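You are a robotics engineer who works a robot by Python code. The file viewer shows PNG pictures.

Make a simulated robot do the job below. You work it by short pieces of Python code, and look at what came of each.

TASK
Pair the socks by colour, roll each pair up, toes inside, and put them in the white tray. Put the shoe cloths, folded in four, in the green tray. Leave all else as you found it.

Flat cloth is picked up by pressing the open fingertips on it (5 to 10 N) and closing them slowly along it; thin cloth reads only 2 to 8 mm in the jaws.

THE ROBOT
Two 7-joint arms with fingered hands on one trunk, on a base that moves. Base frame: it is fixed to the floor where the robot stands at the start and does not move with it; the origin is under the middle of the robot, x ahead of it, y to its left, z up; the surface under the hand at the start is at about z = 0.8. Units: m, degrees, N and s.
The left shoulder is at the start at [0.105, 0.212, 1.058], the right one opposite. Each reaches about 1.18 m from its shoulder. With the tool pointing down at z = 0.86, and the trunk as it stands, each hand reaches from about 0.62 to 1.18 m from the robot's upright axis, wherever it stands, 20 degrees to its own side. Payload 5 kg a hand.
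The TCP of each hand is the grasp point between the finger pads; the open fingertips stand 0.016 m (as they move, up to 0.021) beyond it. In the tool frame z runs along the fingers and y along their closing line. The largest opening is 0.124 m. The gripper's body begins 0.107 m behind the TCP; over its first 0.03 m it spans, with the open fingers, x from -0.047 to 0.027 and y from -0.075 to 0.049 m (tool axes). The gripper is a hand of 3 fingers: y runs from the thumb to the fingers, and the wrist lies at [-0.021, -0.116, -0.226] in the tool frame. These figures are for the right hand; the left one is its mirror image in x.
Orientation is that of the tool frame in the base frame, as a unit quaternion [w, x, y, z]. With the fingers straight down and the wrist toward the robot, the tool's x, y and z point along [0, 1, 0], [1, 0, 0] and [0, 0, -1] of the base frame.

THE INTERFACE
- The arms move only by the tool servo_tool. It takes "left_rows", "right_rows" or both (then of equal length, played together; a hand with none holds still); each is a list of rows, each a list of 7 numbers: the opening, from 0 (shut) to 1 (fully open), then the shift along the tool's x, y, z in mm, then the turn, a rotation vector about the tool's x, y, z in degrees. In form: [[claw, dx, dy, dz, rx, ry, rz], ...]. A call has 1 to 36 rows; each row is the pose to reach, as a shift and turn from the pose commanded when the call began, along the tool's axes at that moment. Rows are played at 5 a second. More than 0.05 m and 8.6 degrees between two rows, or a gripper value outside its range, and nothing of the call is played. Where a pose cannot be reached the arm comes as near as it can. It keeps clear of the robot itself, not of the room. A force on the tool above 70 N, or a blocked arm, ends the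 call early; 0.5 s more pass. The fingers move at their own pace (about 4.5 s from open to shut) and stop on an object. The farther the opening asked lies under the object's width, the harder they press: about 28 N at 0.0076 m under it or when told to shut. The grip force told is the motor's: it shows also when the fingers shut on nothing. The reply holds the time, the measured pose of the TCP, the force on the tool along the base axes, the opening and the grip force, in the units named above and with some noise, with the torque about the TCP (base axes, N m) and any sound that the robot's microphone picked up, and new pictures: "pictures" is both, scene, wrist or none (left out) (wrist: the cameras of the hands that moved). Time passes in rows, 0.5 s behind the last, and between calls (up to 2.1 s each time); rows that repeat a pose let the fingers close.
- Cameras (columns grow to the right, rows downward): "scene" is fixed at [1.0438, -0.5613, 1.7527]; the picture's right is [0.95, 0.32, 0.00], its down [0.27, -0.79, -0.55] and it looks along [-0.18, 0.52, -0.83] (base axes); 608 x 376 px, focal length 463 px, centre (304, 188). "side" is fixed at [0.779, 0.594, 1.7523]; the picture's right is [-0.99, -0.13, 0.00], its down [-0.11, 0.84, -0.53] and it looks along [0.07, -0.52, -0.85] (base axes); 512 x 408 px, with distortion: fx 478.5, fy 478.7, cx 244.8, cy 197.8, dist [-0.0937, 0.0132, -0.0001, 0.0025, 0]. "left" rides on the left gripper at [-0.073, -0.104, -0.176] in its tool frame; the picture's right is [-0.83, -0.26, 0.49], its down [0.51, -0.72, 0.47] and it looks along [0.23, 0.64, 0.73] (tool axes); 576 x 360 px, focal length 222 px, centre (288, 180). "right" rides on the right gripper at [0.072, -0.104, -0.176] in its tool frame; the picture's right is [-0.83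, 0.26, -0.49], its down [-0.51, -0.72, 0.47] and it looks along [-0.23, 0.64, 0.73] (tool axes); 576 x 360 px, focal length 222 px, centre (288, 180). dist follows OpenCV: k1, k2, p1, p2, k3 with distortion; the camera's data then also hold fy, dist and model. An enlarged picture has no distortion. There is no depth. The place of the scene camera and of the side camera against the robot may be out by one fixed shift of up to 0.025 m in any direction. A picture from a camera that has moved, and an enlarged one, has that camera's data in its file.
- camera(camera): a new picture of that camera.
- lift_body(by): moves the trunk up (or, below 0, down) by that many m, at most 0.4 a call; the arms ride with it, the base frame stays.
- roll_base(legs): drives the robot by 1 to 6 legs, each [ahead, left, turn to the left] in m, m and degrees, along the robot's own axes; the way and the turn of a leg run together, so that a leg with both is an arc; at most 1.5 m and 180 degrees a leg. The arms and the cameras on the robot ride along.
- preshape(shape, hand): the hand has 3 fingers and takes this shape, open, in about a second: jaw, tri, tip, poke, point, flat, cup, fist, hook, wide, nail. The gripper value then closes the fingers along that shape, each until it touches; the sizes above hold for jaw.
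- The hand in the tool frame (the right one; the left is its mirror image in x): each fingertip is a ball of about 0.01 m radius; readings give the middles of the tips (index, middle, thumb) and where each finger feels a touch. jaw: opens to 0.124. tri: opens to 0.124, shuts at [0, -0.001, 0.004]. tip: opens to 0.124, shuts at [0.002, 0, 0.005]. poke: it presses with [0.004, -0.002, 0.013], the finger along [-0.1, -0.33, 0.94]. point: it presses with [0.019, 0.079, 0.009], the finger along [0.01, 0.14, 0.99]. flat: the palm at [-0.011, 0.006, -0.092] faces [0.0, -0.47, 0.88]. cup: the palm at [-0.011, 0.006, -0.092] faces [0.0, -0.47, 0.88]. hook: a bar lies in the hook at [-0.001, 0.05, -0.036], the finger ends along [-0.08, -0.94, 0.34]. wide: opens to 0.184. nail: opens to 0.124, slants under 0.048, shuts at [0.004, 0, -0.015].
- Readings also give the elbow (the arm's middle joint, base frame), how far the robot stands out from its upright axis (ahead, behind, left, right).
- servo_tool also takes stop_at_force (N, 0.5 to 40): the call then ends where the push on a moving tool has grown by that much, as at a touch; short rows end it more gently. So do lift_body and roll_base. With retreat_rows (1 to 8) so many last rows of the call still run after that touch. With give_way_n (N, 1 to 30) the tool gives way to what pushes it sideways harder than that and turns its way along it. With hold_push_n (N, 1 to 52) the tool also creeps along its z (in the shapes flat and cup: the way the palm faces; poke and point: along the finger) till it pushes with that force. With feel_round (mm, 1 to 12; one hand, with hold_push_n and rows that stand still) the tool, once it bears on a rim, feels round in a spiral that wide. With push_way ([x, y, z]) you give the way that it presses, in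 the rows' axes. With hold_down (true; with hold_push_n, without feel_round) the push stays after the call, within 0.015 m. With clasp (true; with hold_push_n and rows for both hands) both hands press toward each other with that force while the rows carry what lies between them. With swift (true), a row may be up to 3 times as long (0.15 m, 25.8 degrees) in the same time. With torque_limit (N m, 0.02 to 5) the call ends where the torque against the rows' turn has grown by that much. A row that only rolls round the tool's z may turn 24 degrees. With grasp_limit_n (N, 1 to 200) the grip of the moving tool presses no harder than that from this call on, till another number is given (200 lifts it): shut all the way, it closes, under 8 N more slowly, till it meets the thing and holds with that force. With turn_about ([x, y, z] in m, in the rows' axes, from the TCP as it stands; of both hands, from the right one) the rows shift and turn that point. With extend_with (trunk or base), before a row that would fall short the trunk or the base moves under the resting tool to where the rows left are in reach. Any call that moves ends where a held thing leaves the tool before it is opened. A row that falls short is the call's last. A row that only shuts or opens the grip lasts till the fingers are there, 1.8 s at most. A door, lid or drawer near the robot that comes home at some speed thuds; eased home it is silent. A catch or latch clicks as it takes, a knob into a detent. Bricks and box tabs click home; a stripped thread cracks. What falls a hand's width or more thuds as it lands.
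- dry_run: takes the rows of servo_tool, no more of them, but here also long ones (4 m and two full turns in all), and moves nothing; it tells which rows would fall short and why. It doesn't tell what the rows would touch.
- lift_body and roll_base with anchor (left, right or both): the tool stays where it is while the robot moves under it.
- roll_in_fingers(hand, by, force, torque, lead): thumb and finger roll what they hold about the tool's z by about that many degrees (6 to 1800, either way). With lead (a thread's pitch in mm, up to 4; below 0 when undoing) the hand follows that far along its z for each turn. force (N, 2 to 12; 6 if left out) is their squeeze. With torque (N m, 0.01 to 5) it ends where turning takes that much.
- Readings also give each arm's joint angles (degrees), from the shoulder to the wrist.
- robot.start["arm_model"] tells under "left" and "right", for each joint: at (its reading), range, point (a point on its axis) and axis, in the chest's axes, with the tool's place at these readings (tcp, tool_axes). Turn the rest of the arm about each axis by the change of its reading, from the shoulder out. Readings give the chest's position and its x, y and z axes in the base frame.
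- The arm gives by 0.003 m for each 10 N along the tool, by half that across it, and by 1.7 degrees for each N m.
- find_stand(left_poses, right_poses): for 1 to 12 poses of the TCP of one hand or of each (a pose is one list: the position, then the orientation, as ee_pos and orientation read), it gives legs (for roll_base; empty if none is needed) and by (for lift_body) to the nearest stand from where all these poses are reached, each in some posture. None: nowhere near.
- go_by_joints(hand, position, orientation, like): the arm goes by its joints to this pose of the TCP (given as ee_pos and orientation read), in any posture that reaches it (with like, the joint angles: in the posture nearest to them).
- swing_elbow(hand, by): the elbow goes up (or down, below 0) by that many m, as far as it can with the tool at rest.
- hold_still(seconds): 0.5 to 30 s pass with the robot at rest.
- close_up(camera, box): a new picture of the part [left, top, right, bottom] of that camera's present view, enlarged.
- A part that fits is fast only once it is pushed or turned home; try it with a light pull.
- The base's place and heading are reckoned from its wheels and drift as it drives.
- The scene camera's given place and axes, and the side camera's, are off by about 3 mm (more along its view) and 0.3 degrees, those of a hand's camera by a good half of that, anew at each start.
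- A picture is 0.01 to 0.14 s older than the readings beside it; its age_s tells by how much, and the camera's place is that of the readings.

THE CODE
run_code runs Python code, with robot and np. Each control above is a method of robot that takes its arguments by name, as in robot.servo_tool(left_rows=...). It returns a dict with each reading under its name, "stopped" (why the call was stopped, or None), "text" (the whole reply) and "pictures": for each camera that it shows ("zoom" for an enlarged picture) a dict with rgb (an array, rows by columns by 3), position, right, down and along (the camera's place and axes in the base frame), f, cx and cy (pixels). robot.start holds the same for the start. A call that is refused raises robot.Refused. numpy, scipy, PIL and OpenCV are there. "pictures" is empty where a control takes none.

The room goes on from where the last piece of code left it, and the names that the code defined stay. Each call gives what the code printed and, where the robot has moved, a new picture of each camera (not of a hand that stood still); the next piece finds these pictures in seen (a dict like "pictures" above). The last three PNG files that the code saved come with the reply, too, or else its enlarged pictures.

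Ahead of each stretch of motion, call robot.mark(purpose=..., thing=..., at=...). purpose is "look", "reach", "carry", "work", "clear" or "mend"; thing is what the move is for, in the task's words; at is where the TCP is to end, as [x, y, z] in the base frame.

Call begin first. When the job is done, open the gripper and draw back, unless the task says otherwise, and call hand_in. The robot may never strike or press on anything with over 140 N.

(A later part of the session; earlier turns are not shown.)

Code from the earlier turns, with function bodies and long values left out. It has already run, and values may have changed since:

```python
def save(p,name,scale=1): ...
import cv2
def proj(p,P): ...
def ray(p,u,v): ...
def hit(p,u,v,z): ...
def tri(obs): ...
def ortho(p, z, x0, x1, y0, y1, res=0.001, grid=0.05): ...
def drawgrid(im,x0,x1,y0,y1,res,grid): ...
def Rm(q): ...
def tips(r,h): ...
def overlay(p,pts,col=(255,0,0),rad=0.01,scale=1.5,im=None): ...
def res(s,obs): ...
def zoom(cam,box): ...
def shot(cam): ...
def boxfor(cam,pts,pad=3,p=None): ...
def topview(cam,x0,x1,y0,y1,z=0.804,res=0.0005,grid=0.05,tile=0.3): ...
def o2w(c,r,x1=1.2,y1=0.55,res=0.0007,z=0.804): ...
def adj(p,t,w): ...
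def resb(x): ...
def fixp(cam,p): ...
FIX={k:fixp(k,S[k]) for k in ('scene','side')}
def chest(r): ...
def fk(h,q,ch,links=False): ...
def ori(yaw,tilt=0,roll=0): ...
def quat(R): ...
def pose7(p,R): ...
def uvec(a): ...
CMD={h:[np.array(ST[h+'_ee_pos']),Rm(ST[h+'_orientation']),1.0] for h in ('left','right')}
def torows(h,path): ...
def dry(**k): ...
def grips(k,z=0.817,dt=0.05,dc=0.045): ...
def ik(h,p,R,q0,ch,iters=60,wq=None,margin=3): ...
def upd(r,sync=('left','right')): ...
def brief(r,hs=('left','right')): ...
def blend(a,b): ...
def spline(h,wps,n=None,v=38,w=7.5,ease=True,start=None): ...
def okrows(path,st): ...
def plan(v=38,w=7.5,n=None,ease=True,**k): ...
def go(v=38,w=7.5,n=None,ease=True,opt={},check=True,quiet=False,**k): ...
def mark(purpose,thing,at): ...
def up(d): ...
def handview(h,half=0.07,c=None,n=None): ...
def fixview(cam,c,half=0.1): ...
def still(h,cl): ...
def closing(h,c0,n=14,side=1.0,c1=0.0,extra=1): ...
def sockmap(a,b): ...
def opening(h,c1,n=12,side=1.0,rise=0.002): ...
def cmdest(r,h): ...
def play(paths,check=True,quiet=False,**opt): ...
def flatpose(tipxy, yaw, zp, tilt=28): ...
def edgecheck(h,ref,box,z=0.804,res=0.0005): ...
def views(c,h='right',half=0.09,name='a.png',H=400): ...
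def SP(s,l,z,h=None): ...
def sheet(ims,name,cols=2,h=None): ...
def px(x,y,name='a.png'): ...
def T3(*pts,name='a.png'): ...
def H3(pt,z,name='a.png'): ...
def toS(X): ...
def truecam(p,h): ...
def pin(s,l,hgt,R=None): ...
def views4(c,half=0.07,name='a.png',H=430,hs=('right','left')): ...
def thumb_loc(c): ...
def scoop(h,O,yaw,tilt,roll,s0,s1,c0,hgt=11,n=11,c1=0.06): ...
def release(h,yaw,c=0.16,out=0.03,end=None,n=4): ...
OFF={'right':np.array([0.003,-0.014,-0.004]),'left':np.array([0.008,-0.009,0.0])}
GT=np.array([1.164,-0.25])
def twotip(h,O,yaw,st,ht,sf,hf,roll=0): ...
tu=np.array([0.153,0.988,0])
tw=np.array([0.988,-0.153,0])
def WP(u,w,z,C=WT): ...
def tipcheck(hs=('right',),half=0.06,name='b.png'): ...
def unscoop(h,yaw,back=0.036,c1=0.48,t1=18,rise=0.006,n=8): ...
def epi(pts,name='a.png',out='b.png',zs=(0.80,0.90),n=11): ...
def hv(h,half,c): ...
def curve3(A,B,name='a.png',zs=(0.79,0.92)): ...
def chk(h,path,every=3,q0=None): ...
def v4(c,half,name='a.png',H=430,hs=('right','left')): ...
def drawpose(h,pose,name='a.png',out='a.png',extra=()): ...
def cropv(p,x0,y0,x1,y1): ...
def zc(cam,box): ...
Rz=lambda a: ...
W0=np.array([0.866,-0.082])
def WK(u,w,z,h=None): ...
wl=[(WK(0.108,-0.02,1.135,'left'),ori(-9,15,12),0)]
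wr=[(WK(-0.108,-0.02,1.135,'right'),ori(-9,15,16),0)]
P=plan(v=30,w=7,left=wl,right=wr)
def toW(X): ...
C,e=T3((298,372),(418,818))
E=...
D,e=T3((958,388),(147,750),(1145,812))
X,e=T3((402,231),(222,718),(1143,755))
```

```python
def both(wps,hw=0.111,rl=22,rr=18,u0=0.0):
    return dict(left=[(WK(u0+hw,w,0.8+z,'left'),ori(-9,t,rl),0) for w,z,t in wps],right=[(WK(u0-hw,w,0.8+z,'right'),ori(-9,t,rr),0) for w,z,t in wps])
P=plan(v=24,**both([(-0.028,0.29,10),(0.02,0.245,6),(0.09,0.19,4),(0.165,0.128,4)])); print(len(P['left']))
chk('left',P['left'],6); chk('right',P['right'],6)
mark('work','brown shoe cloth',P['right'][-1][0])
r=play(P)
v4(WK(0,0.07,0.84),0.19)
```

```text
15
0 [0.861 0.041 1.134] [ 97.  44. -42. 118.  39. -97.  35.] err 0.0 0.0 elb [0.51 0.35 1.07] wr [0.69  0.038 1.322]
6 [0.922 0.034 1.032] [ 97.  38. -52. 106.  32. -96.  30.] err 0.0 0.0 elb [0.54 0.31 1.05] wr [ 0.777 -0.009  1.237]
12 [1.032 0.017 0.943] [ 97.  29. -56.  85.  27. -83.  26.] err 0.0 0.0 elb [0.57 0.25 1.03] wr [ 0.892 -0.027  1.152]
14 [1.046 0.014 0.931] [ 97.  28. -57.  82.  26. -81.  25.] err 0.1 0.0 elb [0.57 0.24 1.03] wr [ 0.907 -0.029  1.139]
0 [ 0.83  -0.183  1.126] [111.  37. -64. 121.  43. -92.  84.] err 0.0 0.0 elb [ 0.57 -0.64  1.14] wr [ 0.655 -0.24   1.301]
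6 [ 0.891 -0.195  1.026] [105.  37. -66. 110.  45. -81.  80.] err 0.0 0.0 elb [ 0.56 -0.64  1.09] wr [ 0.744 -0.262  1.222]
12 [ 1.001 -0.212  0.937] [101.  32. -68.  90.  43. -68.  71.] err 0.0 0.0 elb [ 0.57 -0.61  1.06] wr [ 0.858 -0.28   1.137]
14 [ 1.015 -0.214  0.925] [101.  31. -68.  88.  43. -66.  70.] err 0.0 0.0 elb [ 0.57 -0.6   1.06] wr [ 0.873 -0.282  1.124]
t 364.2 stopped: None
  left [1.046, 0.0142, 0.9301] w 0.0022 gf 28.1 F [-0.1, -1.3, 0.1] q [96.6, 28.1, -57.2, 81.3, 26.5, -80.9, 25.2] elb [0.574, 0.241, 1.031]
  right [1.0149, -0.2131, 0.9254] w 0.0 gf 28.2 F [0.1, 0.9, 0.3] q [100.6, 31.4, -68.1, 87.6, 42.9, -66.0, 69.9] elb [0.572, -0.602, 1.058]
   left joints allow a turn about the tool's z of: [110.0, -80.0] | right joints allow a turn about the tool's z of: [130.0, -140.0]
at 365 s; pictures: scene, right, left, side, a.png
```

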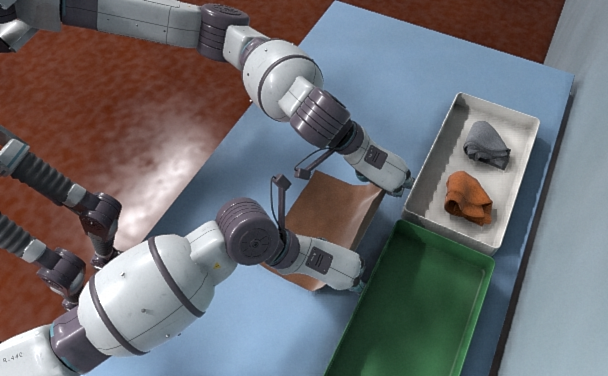

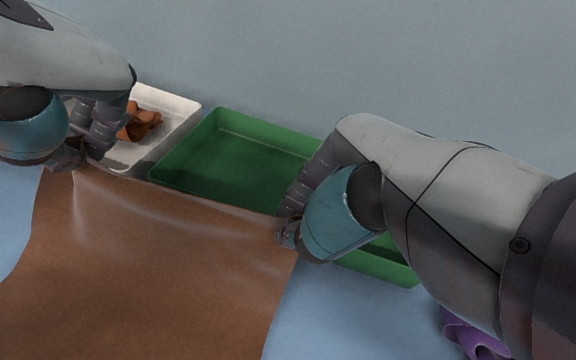

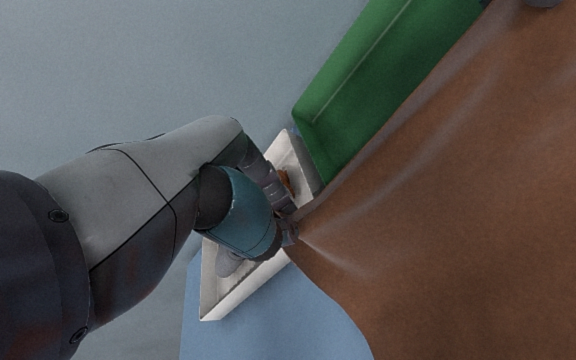

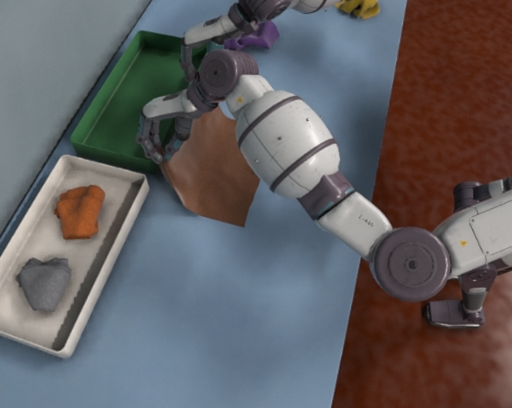

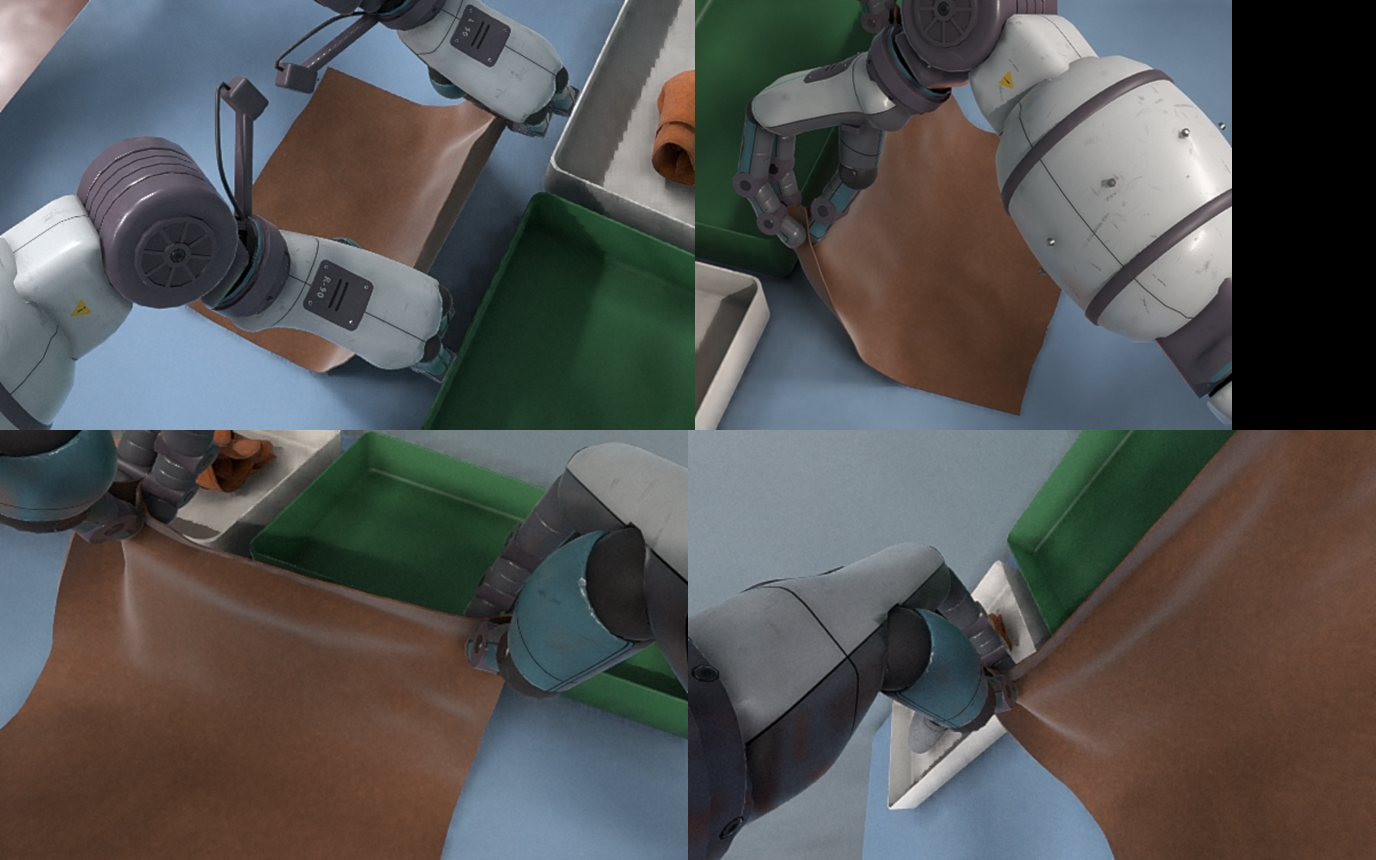

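```python
print('D',toW(T3((1021,415),(329,68))[0]),toW(H3((1021,415),0.801)),toW(H3((329,68),0.801)))
for p in [(186,305),(250,342),(300,366),(252,186),(290,128),(1060,292),(905,384),(400,100)]: print(p,toW(H3(p,0.801)))
def wview(cam,u0,u1,w0,w1,z=0.802,res=0.0006,grid=0.05,C=None):
    """top view in the work frame: w up, u to the left"""
    C=W0 if C is None else C
    pts=[np.array([C[0],C[1],z])+tu*a+tw*b for a in (u0,u1) for b in (w0,w1)]
    if cam in FIX: p=zoom(cam,boxfor(cam,pts,p=FIX[cam]))
    else: p=truecam(shot(cam),cam)
    ws=np.arange(w1,w0,-res); us=np.arange(u1,u0,-res); Wm,Um=np.meshgrid(ws,us,indexing='ij')
    X=np.array([C[0],C[1],z])+Um[...,None]*tu+Wm[...,None]*tw-p['position']
    d=X@p['along']; d=np.where(d<=0.01,1e-6,d); mx=(p['cx']+p['f']*(X@p['right'])/d).astype(np.float32); my=(p['cy']+p['f']*(X@p['down'])/d).astype(np.float32)
    im=cv2.remap(np.ascontiguousarray(p['rgb']),mx,my,cv2.INTER_CUBIC)
    if grid:
        ov=im.copy()
        for a in np.arange(np.ceil(u0/grid)*grid,u1,grid):
            x=int((u1-a)/res); cv2.line(ov,(x,0),(x,im.shape[0]),(255,255,255),1); cv2.putText(im,'%d'%round(a*1000),(x+2,12),0,0.4,(255,255,0),1); cv2.putText(ov,'%d'%round(a*1000),(x+2,12),0,0.4,(255,255,0),1)
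        for b in np.arange(np.ceil(w0/grid)*grid,w1,grid):
            yy=int((w1-b)/res); cv2.line(ov,(0,yy),(im.shape[1],yy),(255,255,255),1); cv2.putText(im,'%d'%round(b*1000),(2,yy-2),0,0.4,(255,255,0),1); cv2.putText(ov,'%d'%round(b*1000),(2,yy-2),0,0.4,(255,255,0),1)
        im=cv2.addWeighted(im,0.7,ov,0.3,0)
    return im
save(np.hstack([wview(c,-0.2,0.2,-0.1,0.2) for c in ('side','scene')]),'b.png')
```

```text
D [160.1 -29.3   0.8] [159.8 -30.2   1. ] [160.3 -28.4   1. ]
(186, 305) [-127.1  -24.     1. ]
(250, 342) [-131.5   42.6    1. ]
(300, 366) [-130.9   90.9    1. ]
(252, 186) [  5.3 -30.9   1. ]
(290, 128) [ 79.  -29.5   1. ]
(1060, 292) [ 29. -28.   1.]
(905, 384) [159.5  74.4   1. ]
(400, 100) [157.6  51.1   1. ]
at 365 s; pictures: b.png
```

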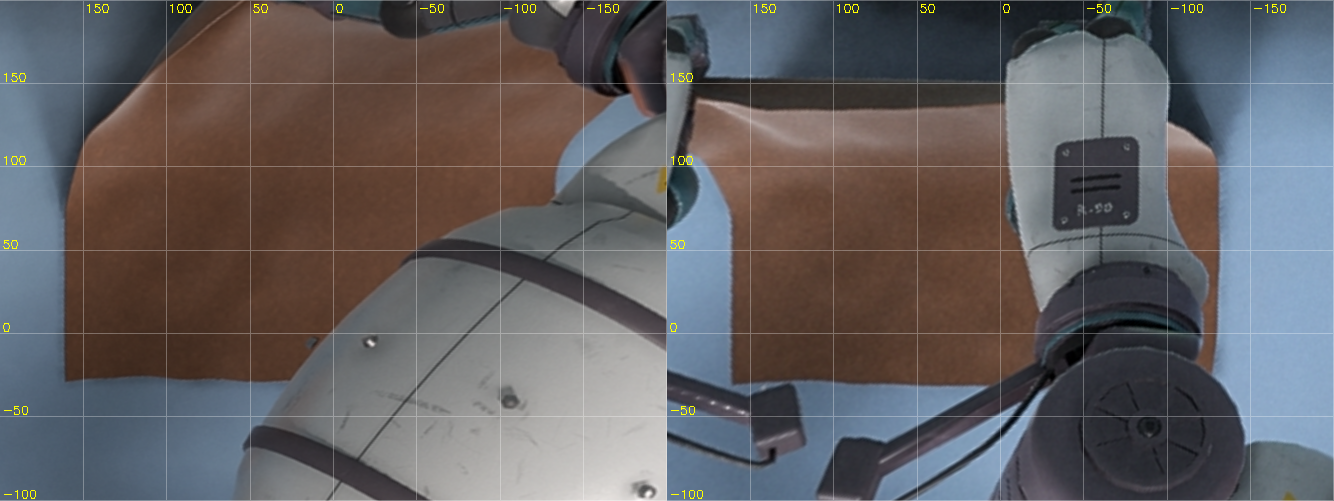

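```python
P=plan(v=22,**both([(0.11,0.126,12),(0.055,0.106,22),(0.012,0.066,33),(-0.012,0.031,40)],u0=0.001)); print(len(P['left']))
chk('left',P['left'],6); chk('right',P['right'],6)
mark('work','brown shoe cloth',P['right'][-1][0])
r=play(P)
v4(WK(0.01,0.03,0.82),0.17)
save(np.hstack([wview(c,-0.2,0.2,-0.1,0.2) for c in ('side','scene')]),'b.png')
```

```text
12
0 [1.041 0.015 0.93 ] [ 96.  29. -57.  83.  26. -81.  26.] err 0.1 0.0 elb [0.57 0.25 1.03] wr [ 0.9   -0.028  1.137]
6 [0.925 0.034 0.9  ] [ 80.  44. -57. 112.   4. -76.  47.] err 0.0 0.0 elb [0.46 0.35 0.97] wr [7.200e-01 1.000e-03 1.048e+00]
11 [0.871 0.042 0.834] [ 66.  48. -59. 118. -23. -68.  65.] err 0.1 0.0 elb [0.38 0.38 0.92] wr [0.636 0.014 0.926]
0 [ 1.01  -0.212  0.925] [100.  32. -68.  89.  42. -66.  70.] err 0.0 0.0 elb [ 0.57 -0.6   1.06] wr [ 0.866 -0.281  1.123]
6 [ 0.893 -0.194  0.894] [ 89.  39. -73. 114.   8. -69.  90.] err 0.0 0.0 elb [ 0.51 -0.66  1.  ] wr [ 0.689 -0.253  1.033]
11 [ 0.84  -0.186  0.828] [ 78.  40. -78. 118. -24. -70. 100.] err 0.1 0.0 elb [ 0.46 -0.66  0.93] wr [ 0.607 -0.24   0.913]
t 367.4 stopped: None
  left [0.871, 0.0423, 0.8347] w 0.0022 gf 28.6 F [0.3, -2.5, -0.5] q [65.8, 48.0, -58.6, 117.8, -23.0, -68.3, 64.7] elb [0.3811, 0.377, 0.9209]
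  right [0.8408, -0.186, 0.8283] w 0.0 gf 27.4 F [0.8, 1.4, 0.5] q [78.1, 39.6, -77.8, 117.7, -23.3, -69.3, 99.1] elb [0.4609, -0.6589, 0.932]
   left joints allow a turn about the tool's z of: [280.0, -50.0] | right joints allow a turn about the tool's z of: [130.0, -330.0]
at 367 s; pictures: scene, right, left, side, a.png, b.png
```

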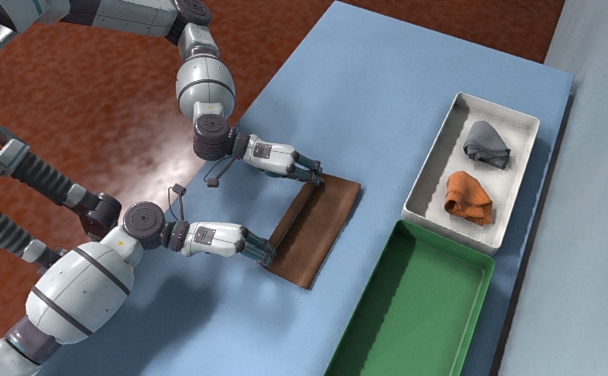

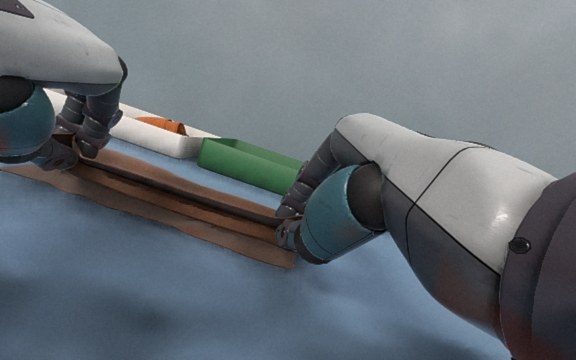

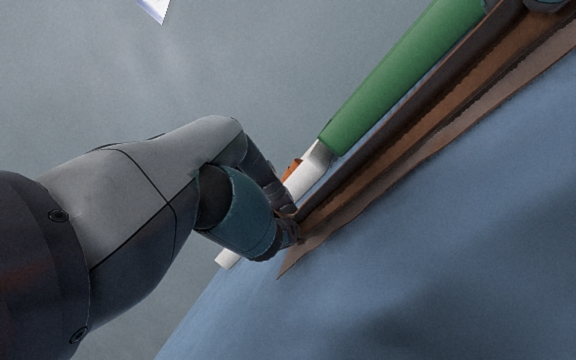

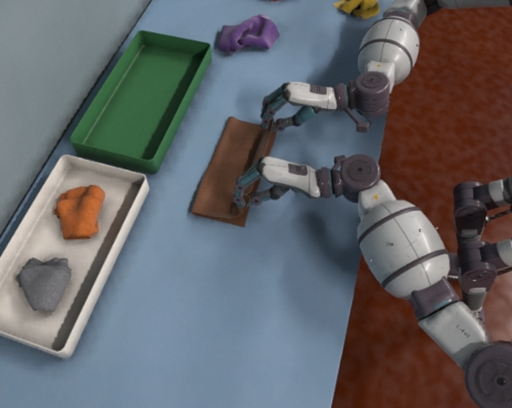

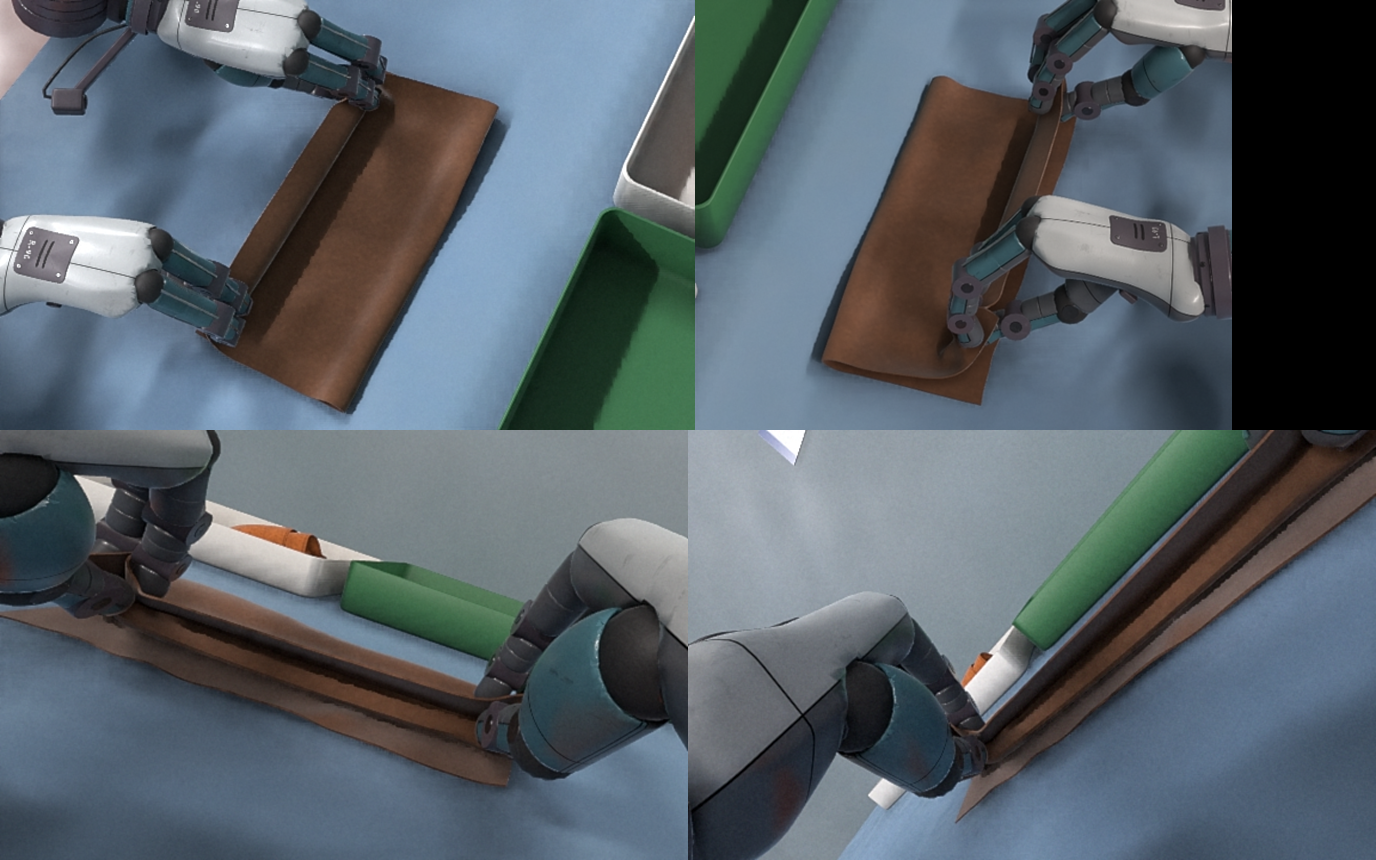

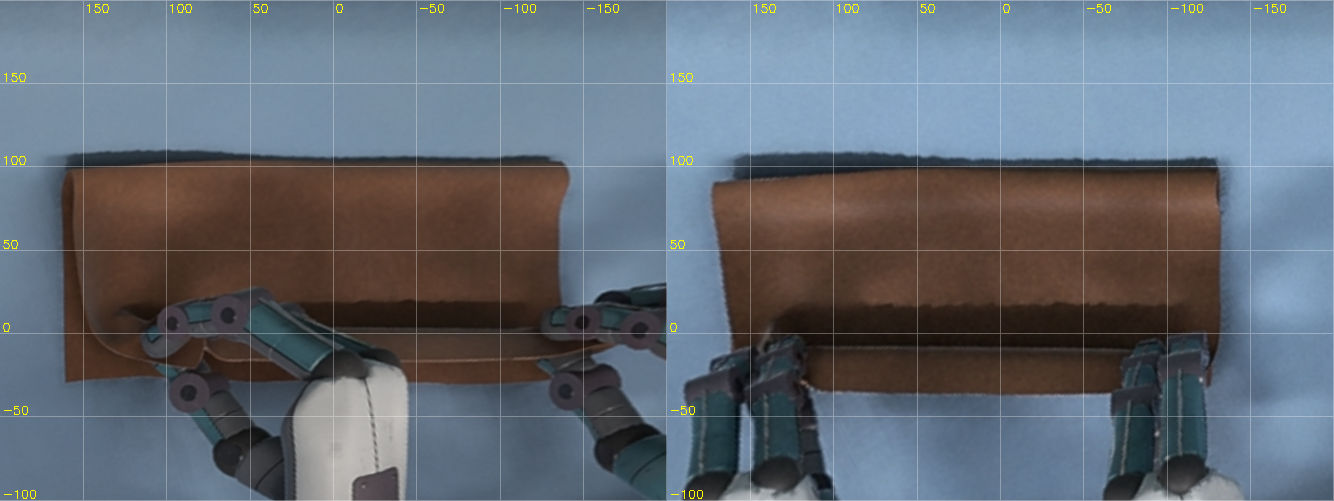

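```python
P1=plan(v=26,**both([(0.05,0.088,25),(0.118,0.112,12)],u0=0.002))
sv={h:list(CMD[h]) for h in CMD}
for h in CMD: CMD[h]=list(P1[h][-1])
P2=plan(v=22,**both([(0.065,0.088,22),(0.025,0.054,33),(0.005,0.027,40)],u0=0.002))
for h in CMD: CMD[h]=sv[h]
P={h:P1[h]+P2[h] for h in P1}; print(len(P['left']))
mark('mend','brown shoe cloth',P['right'][-1][0])
r=play(P)
v4(WK(0.01,0.03,0.82),0.17)
save(np.hstack([wview(c,-0.2,0.2,-0.1,0.2) for c in ('side','scene')]),'b.png')
```

```text
18
t 371.5 stopped: None
  left [0.8879, 0.0406, 0.8292] w 0.0022 gf 28.3 F [0.5, -2.0, -0.1] q [66.7, 46.7, -58.8, 115.1, -23.2, -66.9, 64.8] elb [0.3889, 0.3689, 0.918]
  right [0.8575, -0.1871, 0.8239] w 0.0 gf 27.9 F [0.8, 1.0, 0.4] q [78.4, 39.0, -77.6, 115.3, -23.7, -67.4, 99.9] elb [0.465, -0.655, 0.931]
   left joints allow a turn about the tool's z of: [280.0, -50.0] | right joints allow a turn about the tool's z of: [130.0, -330.0]
at 372 s; pictures: scene, right, left, side, a.png, b.png
```

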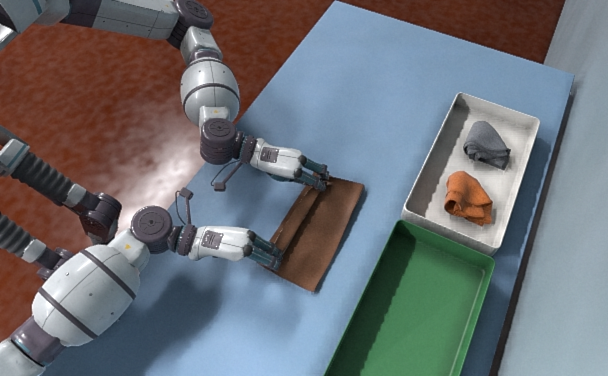

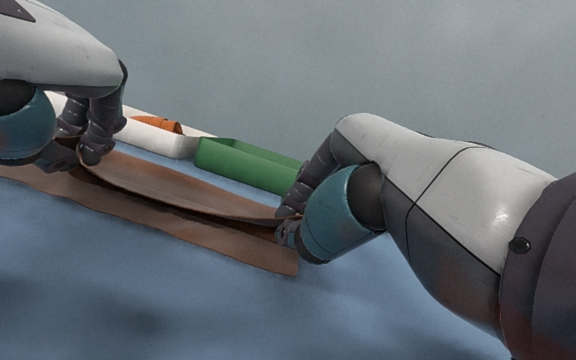

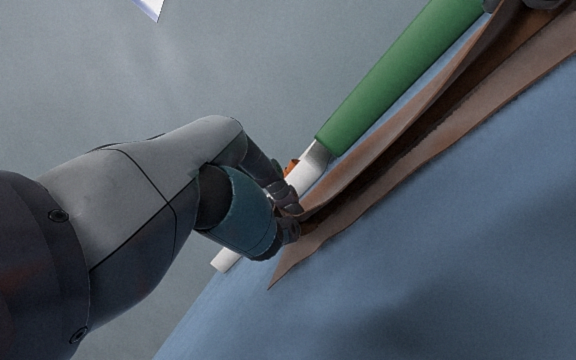

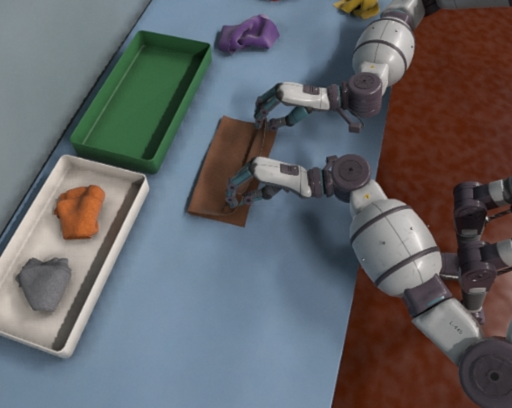

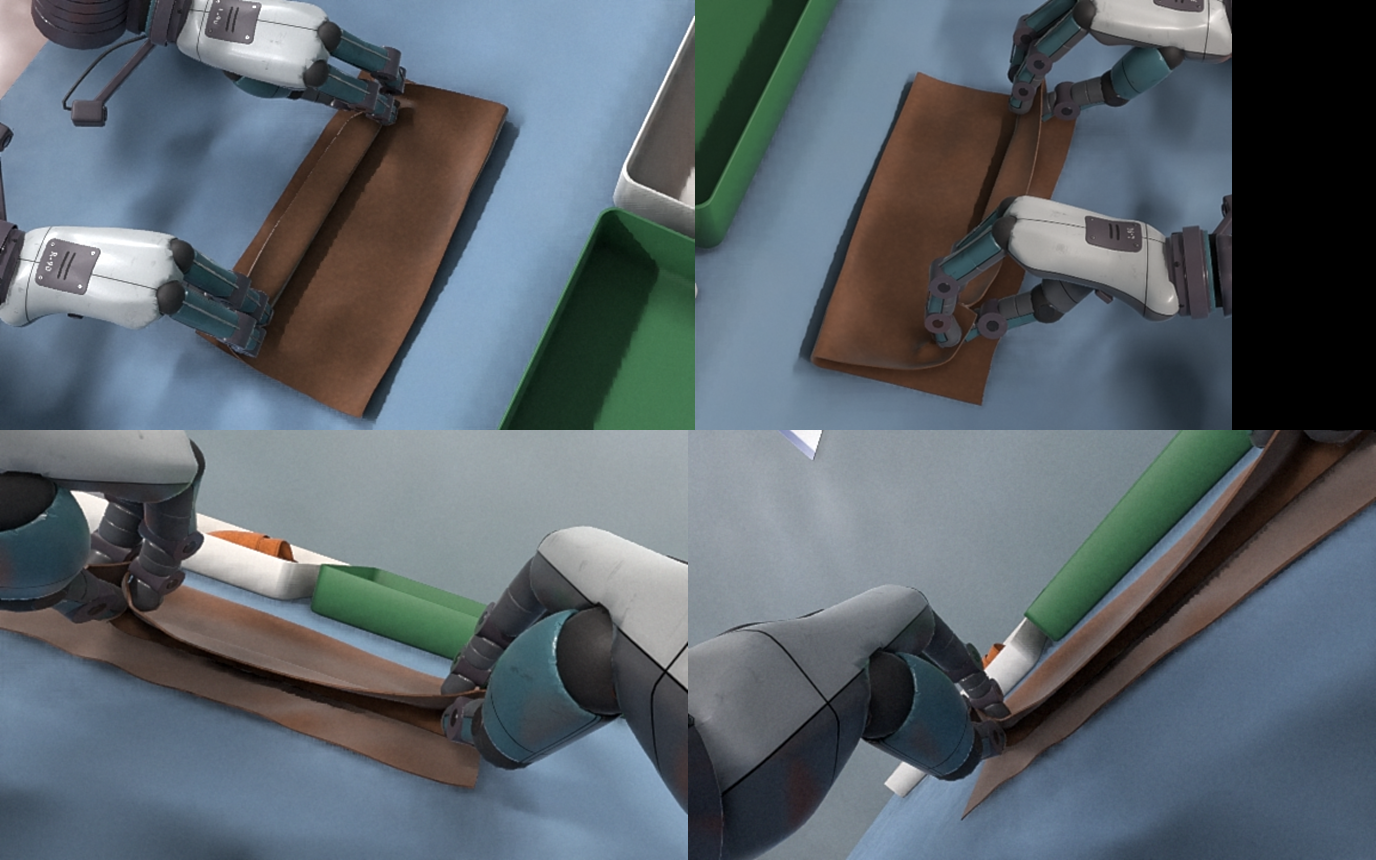

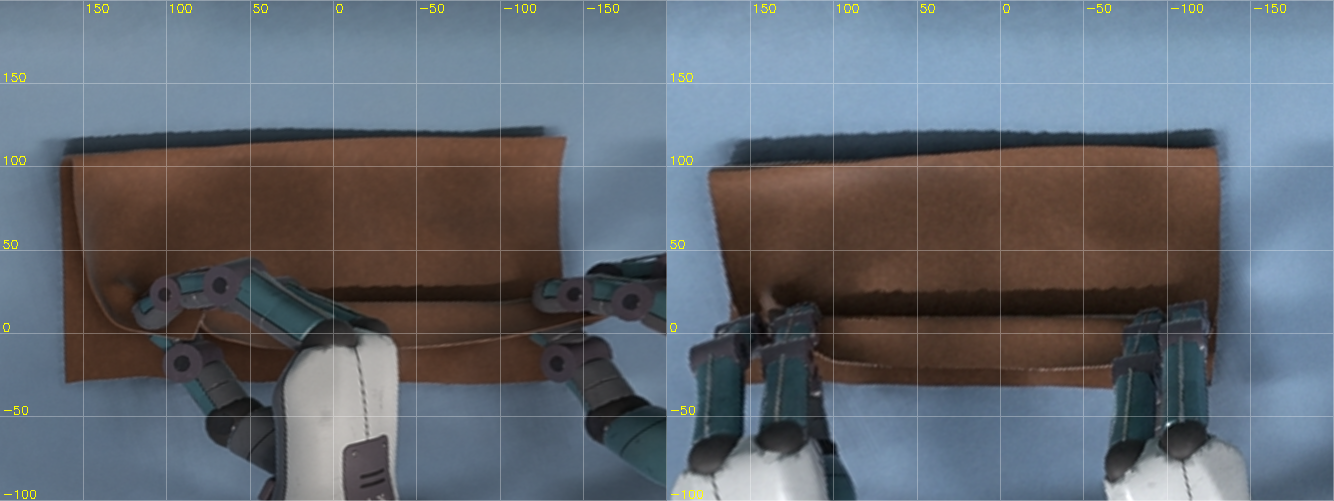

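```python
def letgo(h,back=0.042,c1=0.3,rise=0.004,n=7):
    p,R,_=CMD[h]; T0=p+R@thumb_loc(0.02); out=[]
    for k in np.linspace(0,1,n+1)[1:]:
        c=0.02+(c1-0.02)*k; b=max(0,(k-0.2)/0.8)**1.3
        out.append((T0-tw*back*b+up(rise*b)-R@thumb_loc(c),R,c))
    return out
def pad(P):
    n=max(len(v) for v in P.values()); return {h:v+[v[-1]]*(n-len(v)) for h,v in P.items()}
al,ar=letgo('left'),letgo('right')
bl=spline('left',[(al[-1][0]-tw*0.015+tu*0.02+up(0.05),ori(-11,33,10),0.3),(np.array([0.80,0.20,1.0]),ori(-20,5,-60),0.3)],start=al[-1],v=32)
br=spline('right',[(ar[-1][0]-tw*0.005+up(0.045),ori(0,32,15),0.33),(WK(-0.04,0.02,0.895,'right'),ori(42,16,6),0.36),(WK(0.012,0.042,0.87,'right'),ori(81,3,0),0.36)],start=ar[-1],v=30)
P=pad({'left':al+bl,'right':ar+br}); print(len(al),len(bl),len(br))
mark('clear','brown shoe cloth',br[-1][0])
r=play(P)
save(np.hstack([wview(c,-0.2,0.2,-0.1,0.2) for c in ('side','scene')]),'b.png')
v4(WK(0.01,0.04,0.81),0.16,hs=('right',))
```

```text
7 15 15
t 376.9 stopped: None
  left [0.8005, 0.1997, 1.0006] w 0.0378 gf 0.0 F [-0.3, -1.2, -1.1] q [77.2, 71.2, -46.6, 87.5, 142.9, -58.9, -9.3] elb [0.315, 0.4871, 1.085]
  right [0.9124, -0.0745, 0.8672] w 0.045 gf 0.0 F [-0.2, -0.6, 0.2] q [114.9, 22.5, -93.6, 75.1, 109.7, -49.0, -37.9] elb [0.6209, -0.5311, 1.1421]
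   left joints allow a turn about the tool's z of: [90.0, -160.0] | right joints allow a turn about the tool's z of: [210.0, -120.0]
at 377 s; pictures: scene, right, left, side, b.png, a.png
```

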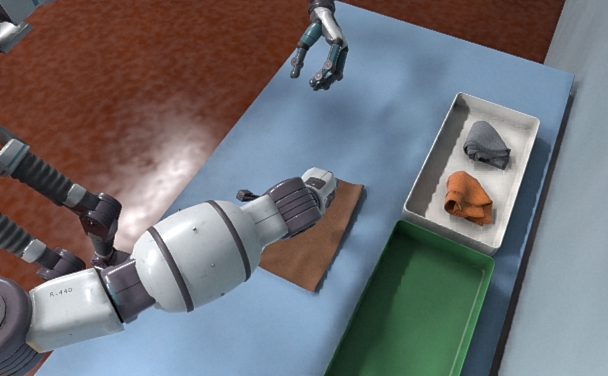

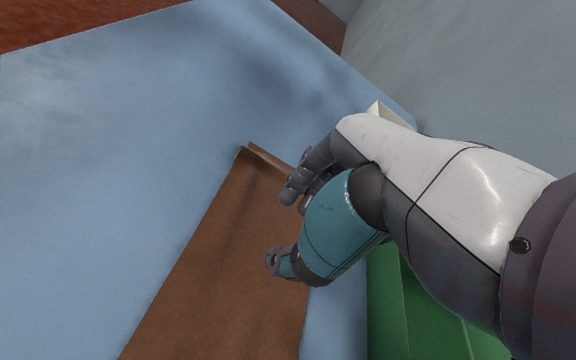

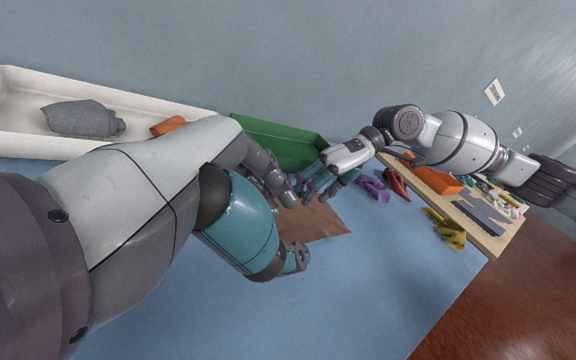

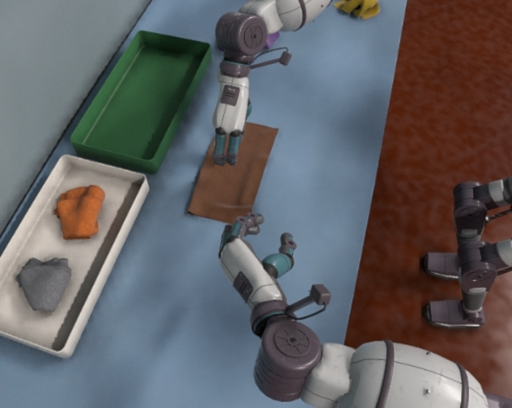

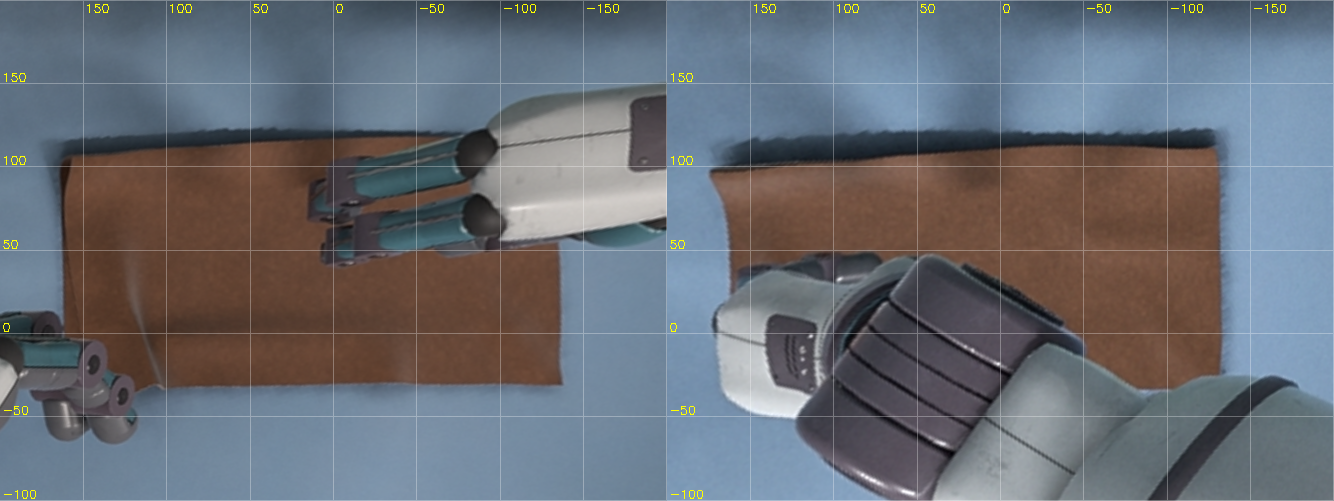

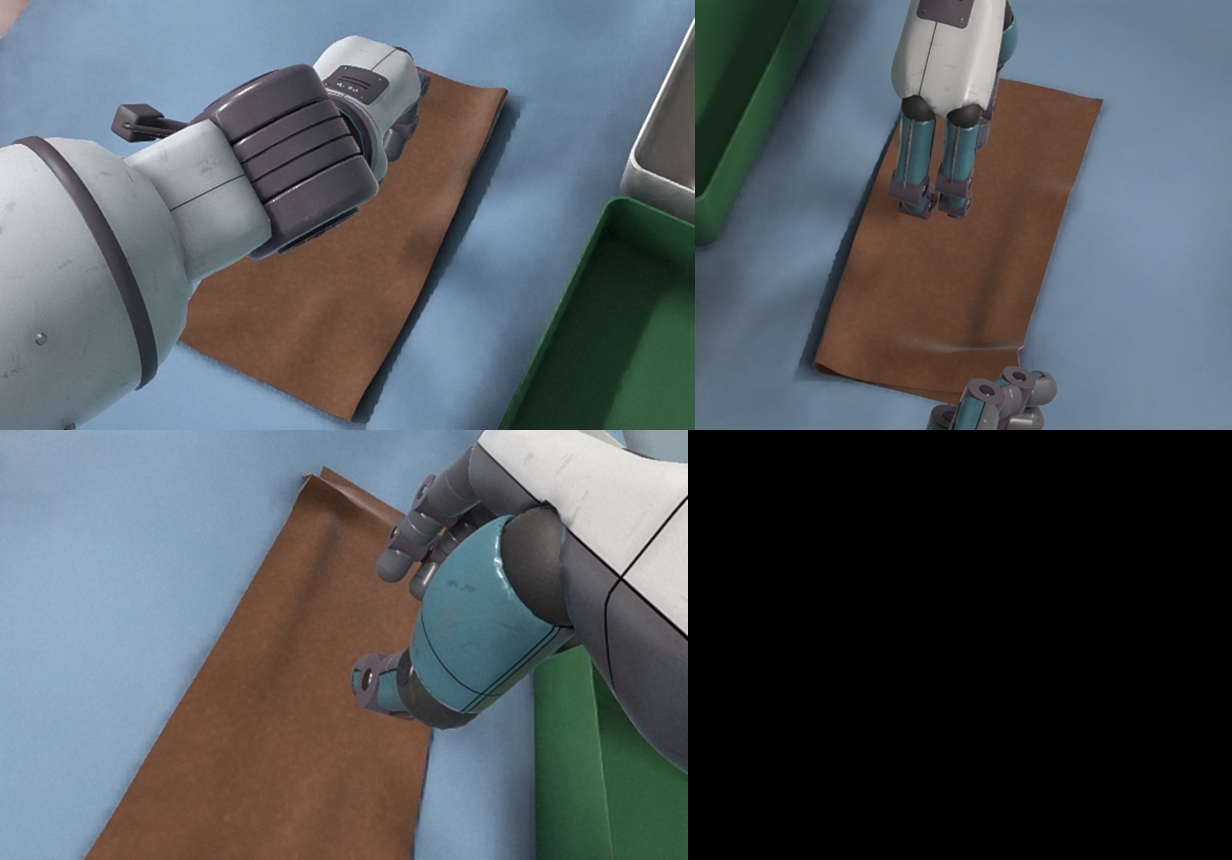

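```python
tipcheck(('right',),half=0.05,name='a.png')
save(np.hstack([wview('right',-0.2,0.2,-0.1,0.2),wview('left',-0.2,0.2,-0.1,0.2)]),'b.png')
print(toW(CMD['right'][0]-OFF['right']))
```

```text
[11.1 42.2 70.2]
at 377 s; pictures: a.png, b.png
```

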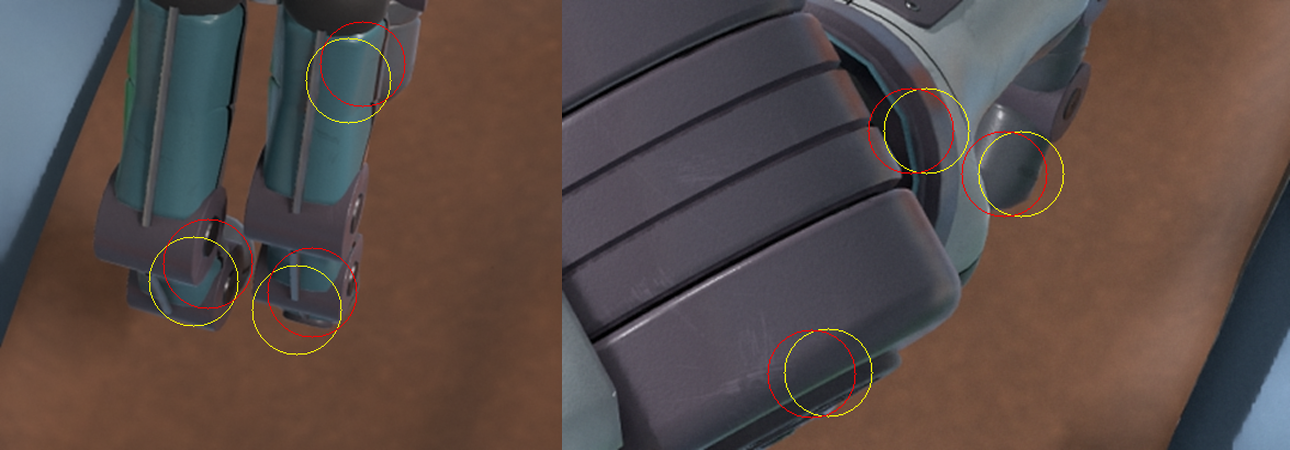

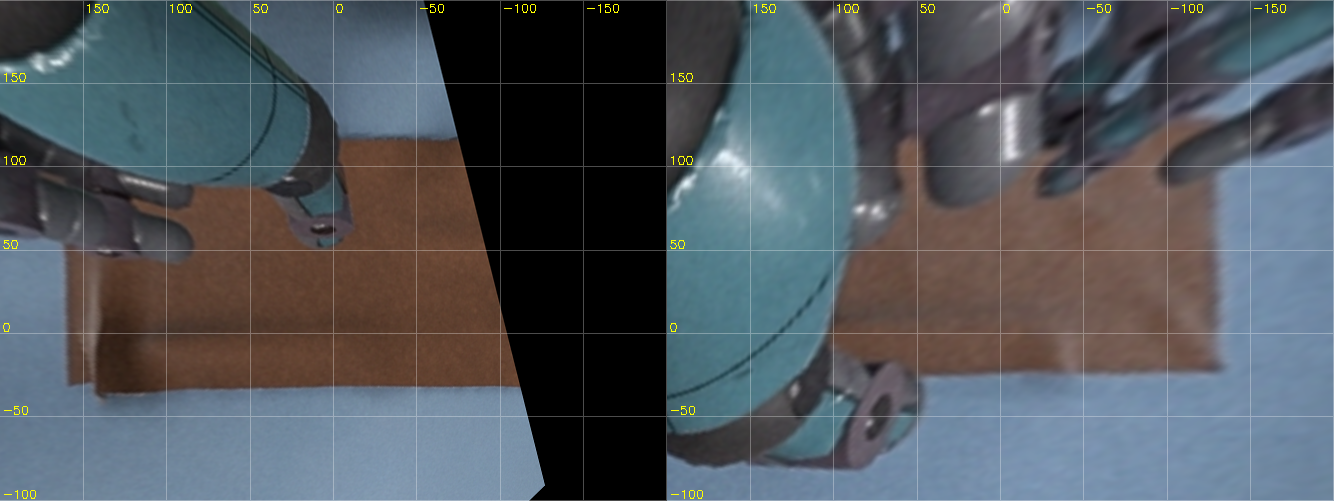

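```python
Rg=ori(81,0,0); Pg=WK(0.014,0.042,0.824,'right')
mark('reach','brown shoe cloth',Pg-up(0.006))
r=go(v=20,right=[(Pg,Rg,0.36)],quiet=True)
r=play({'right':still('right',[0.36]*3)+closing('right',0.36,11,side=0)},check=False,hold_push_n=6)
v4(WK(0.014,0.04,0.815),0.12,hs=('right','left'))
```

```text
t 382.5 stopped: None
  right [0.9128, -0.0714, 0.8118] w 0.0068 gf 28.0 F [-1.4, -1.3, 7.2] q [112.5, 20.2, -95.7, 72.1, 107.5, -47.9, -38.6] elb [0.6239, -0.5131, 1.1201]
   left_mean force: [-0.19, -1.25, -0.75] | right_mean force: [-0.16, -0.9, 4.62] | right joints allow a turn about the tool's z of: [210.0, -80.0]
at 383 s; pictures: scene, right, side, a.png
```

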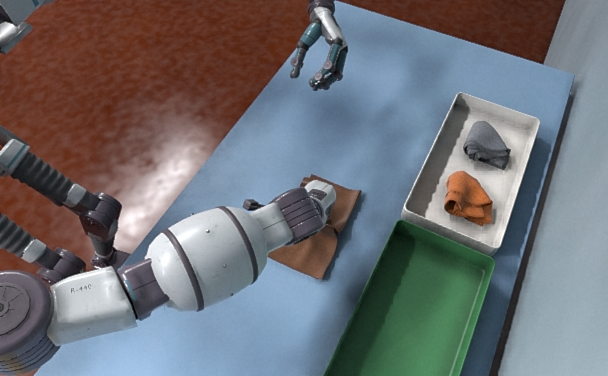

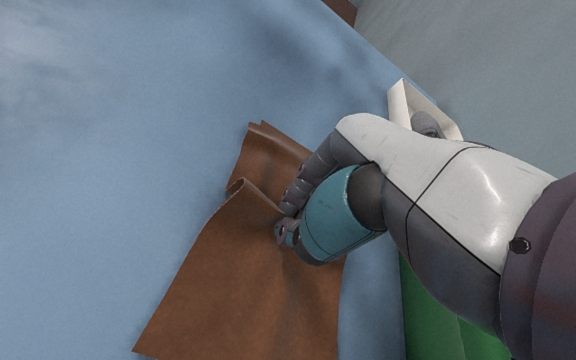

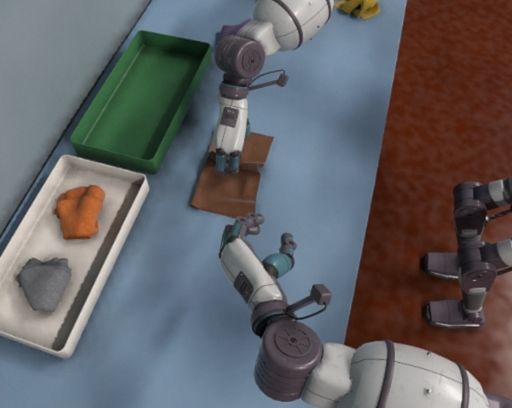

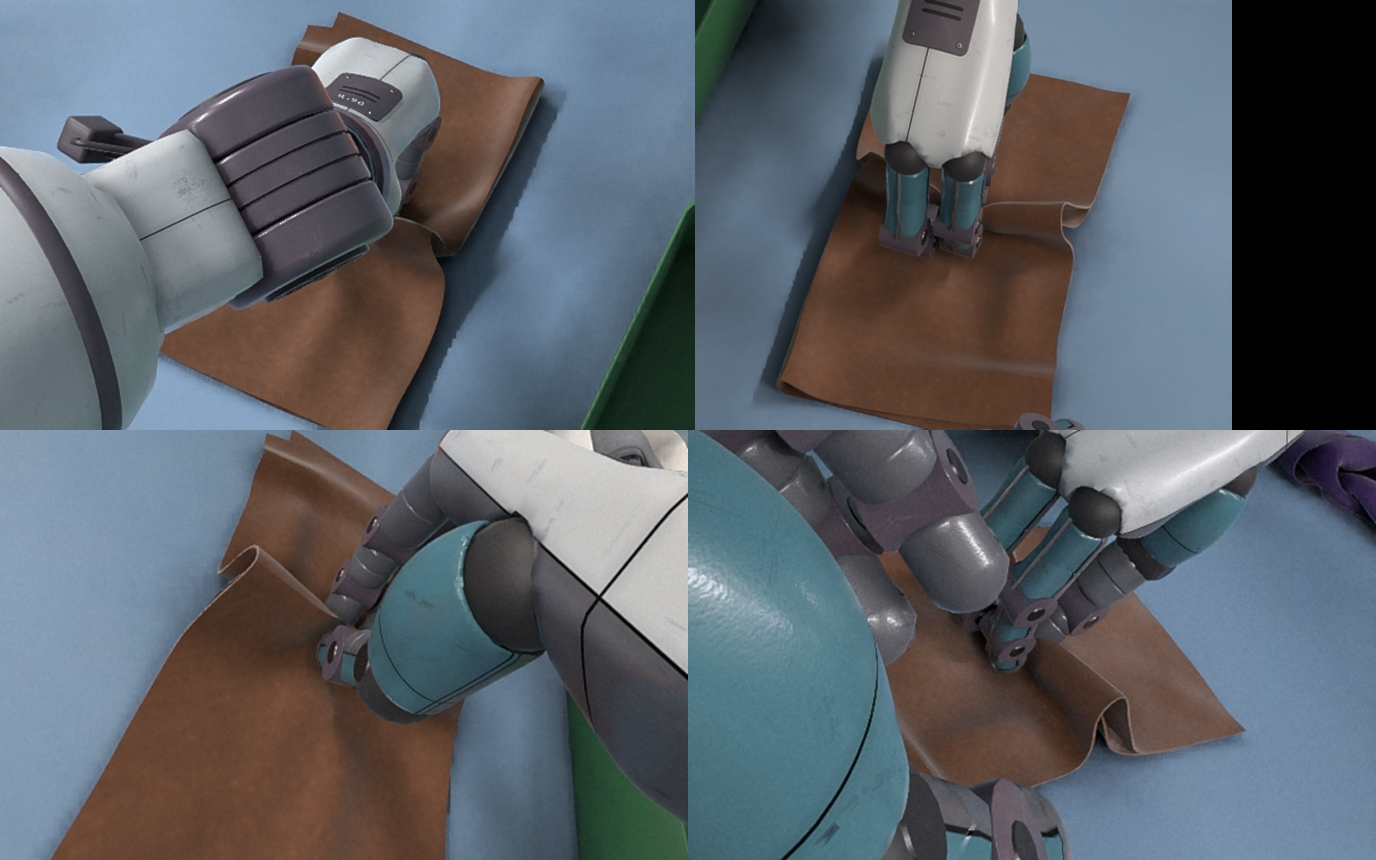

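```python
def GP(u,w,z,h=None): return np.array([GT[0],GT[1],z])+tu*u+tw*w+(OFF[h]*[1,1,0] if h else 0)
p0=CMD['right'][0].copy()
wr=[(p0+up(0.07),ori(81,0,0),0),(p0+up(0.15)+tw*0.01,ori(72,2,0),0),(np.array([1.02,-0.2,1.01]),ori(30,10,0),0),(GP(-0.095,0.05,0.995,'right'),ori(-9,18,0),0)]
P=plan(v=28,w=7,right=wr); chk('right',P['right'],5)
mark('carry','brown shoe cloth',GP(-0.095,-0.05,0.835))
r=play(P)
v4(CMD['right'][0]-up(0.07),0.13,hs=('right','left'))
```

```text
0 [ 0.913 -0.071  0.815] [113.  20. -96.  72. 108. -49. -39.] err 0.0 0.0 elb [ 0.62 -0.51  1.12] wr [ 0.916 -0.189  1.041]
5 [ 0.92  -0.072  0.95 ] [122.  23. -95.  78. 108. -50. -25.] err 0.0 0.0 elb [ 0.62 -0.53  1.2 ] wr [ 0.906 -0.195  1.172]
10 [ 0.99  -0.164  1.006] [ 132.   31. -104.   84.   88.  -39.   17.] err 0.0 0.0 elb [ 0.59 -0.59  1.26] wr [ 0.892 -0.273  1.213]
15 [ 1.09  -0.266  1.009] [ 133.   30. -109.   76.   67.  -40.   49.] err 0.0 0.0 elb [ 0.59 -0.59  1.27] wr [ 0.934 -0.323  1.202]
20 [ 1.197 -0.345  0.996] [ 128.   22. -110.   55.   58.  -43.   63.] err 0.0 0.0 elb [ 0.62 -0.53  1.24] wr [ 1.016 -0.341  1.175]
21 [ 1.202 -0.349  0.995] [ 128.   21. -110.   53.   58.  -43.   63.] err 0.1 0.0 elb [ 0.62 -0.52  1.24] wr [ 1.021 -0.341  1.174]
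t 387.6 stopped: None
  right [1.2009, -0.3494, 0.9932] w 0.0031 gf 28.2 F [-0.1, -0.6, 0.0] q [127.2, 21.9, -108.4, 53.6, 56.9, -43.8, 62.9] elb [0.6219, -0.5279, 1.2319]
   right joints allow a turn about the tool's z of: [60.0, -30.0]
at 388 s; pictures: scene, right, side, a.png
```

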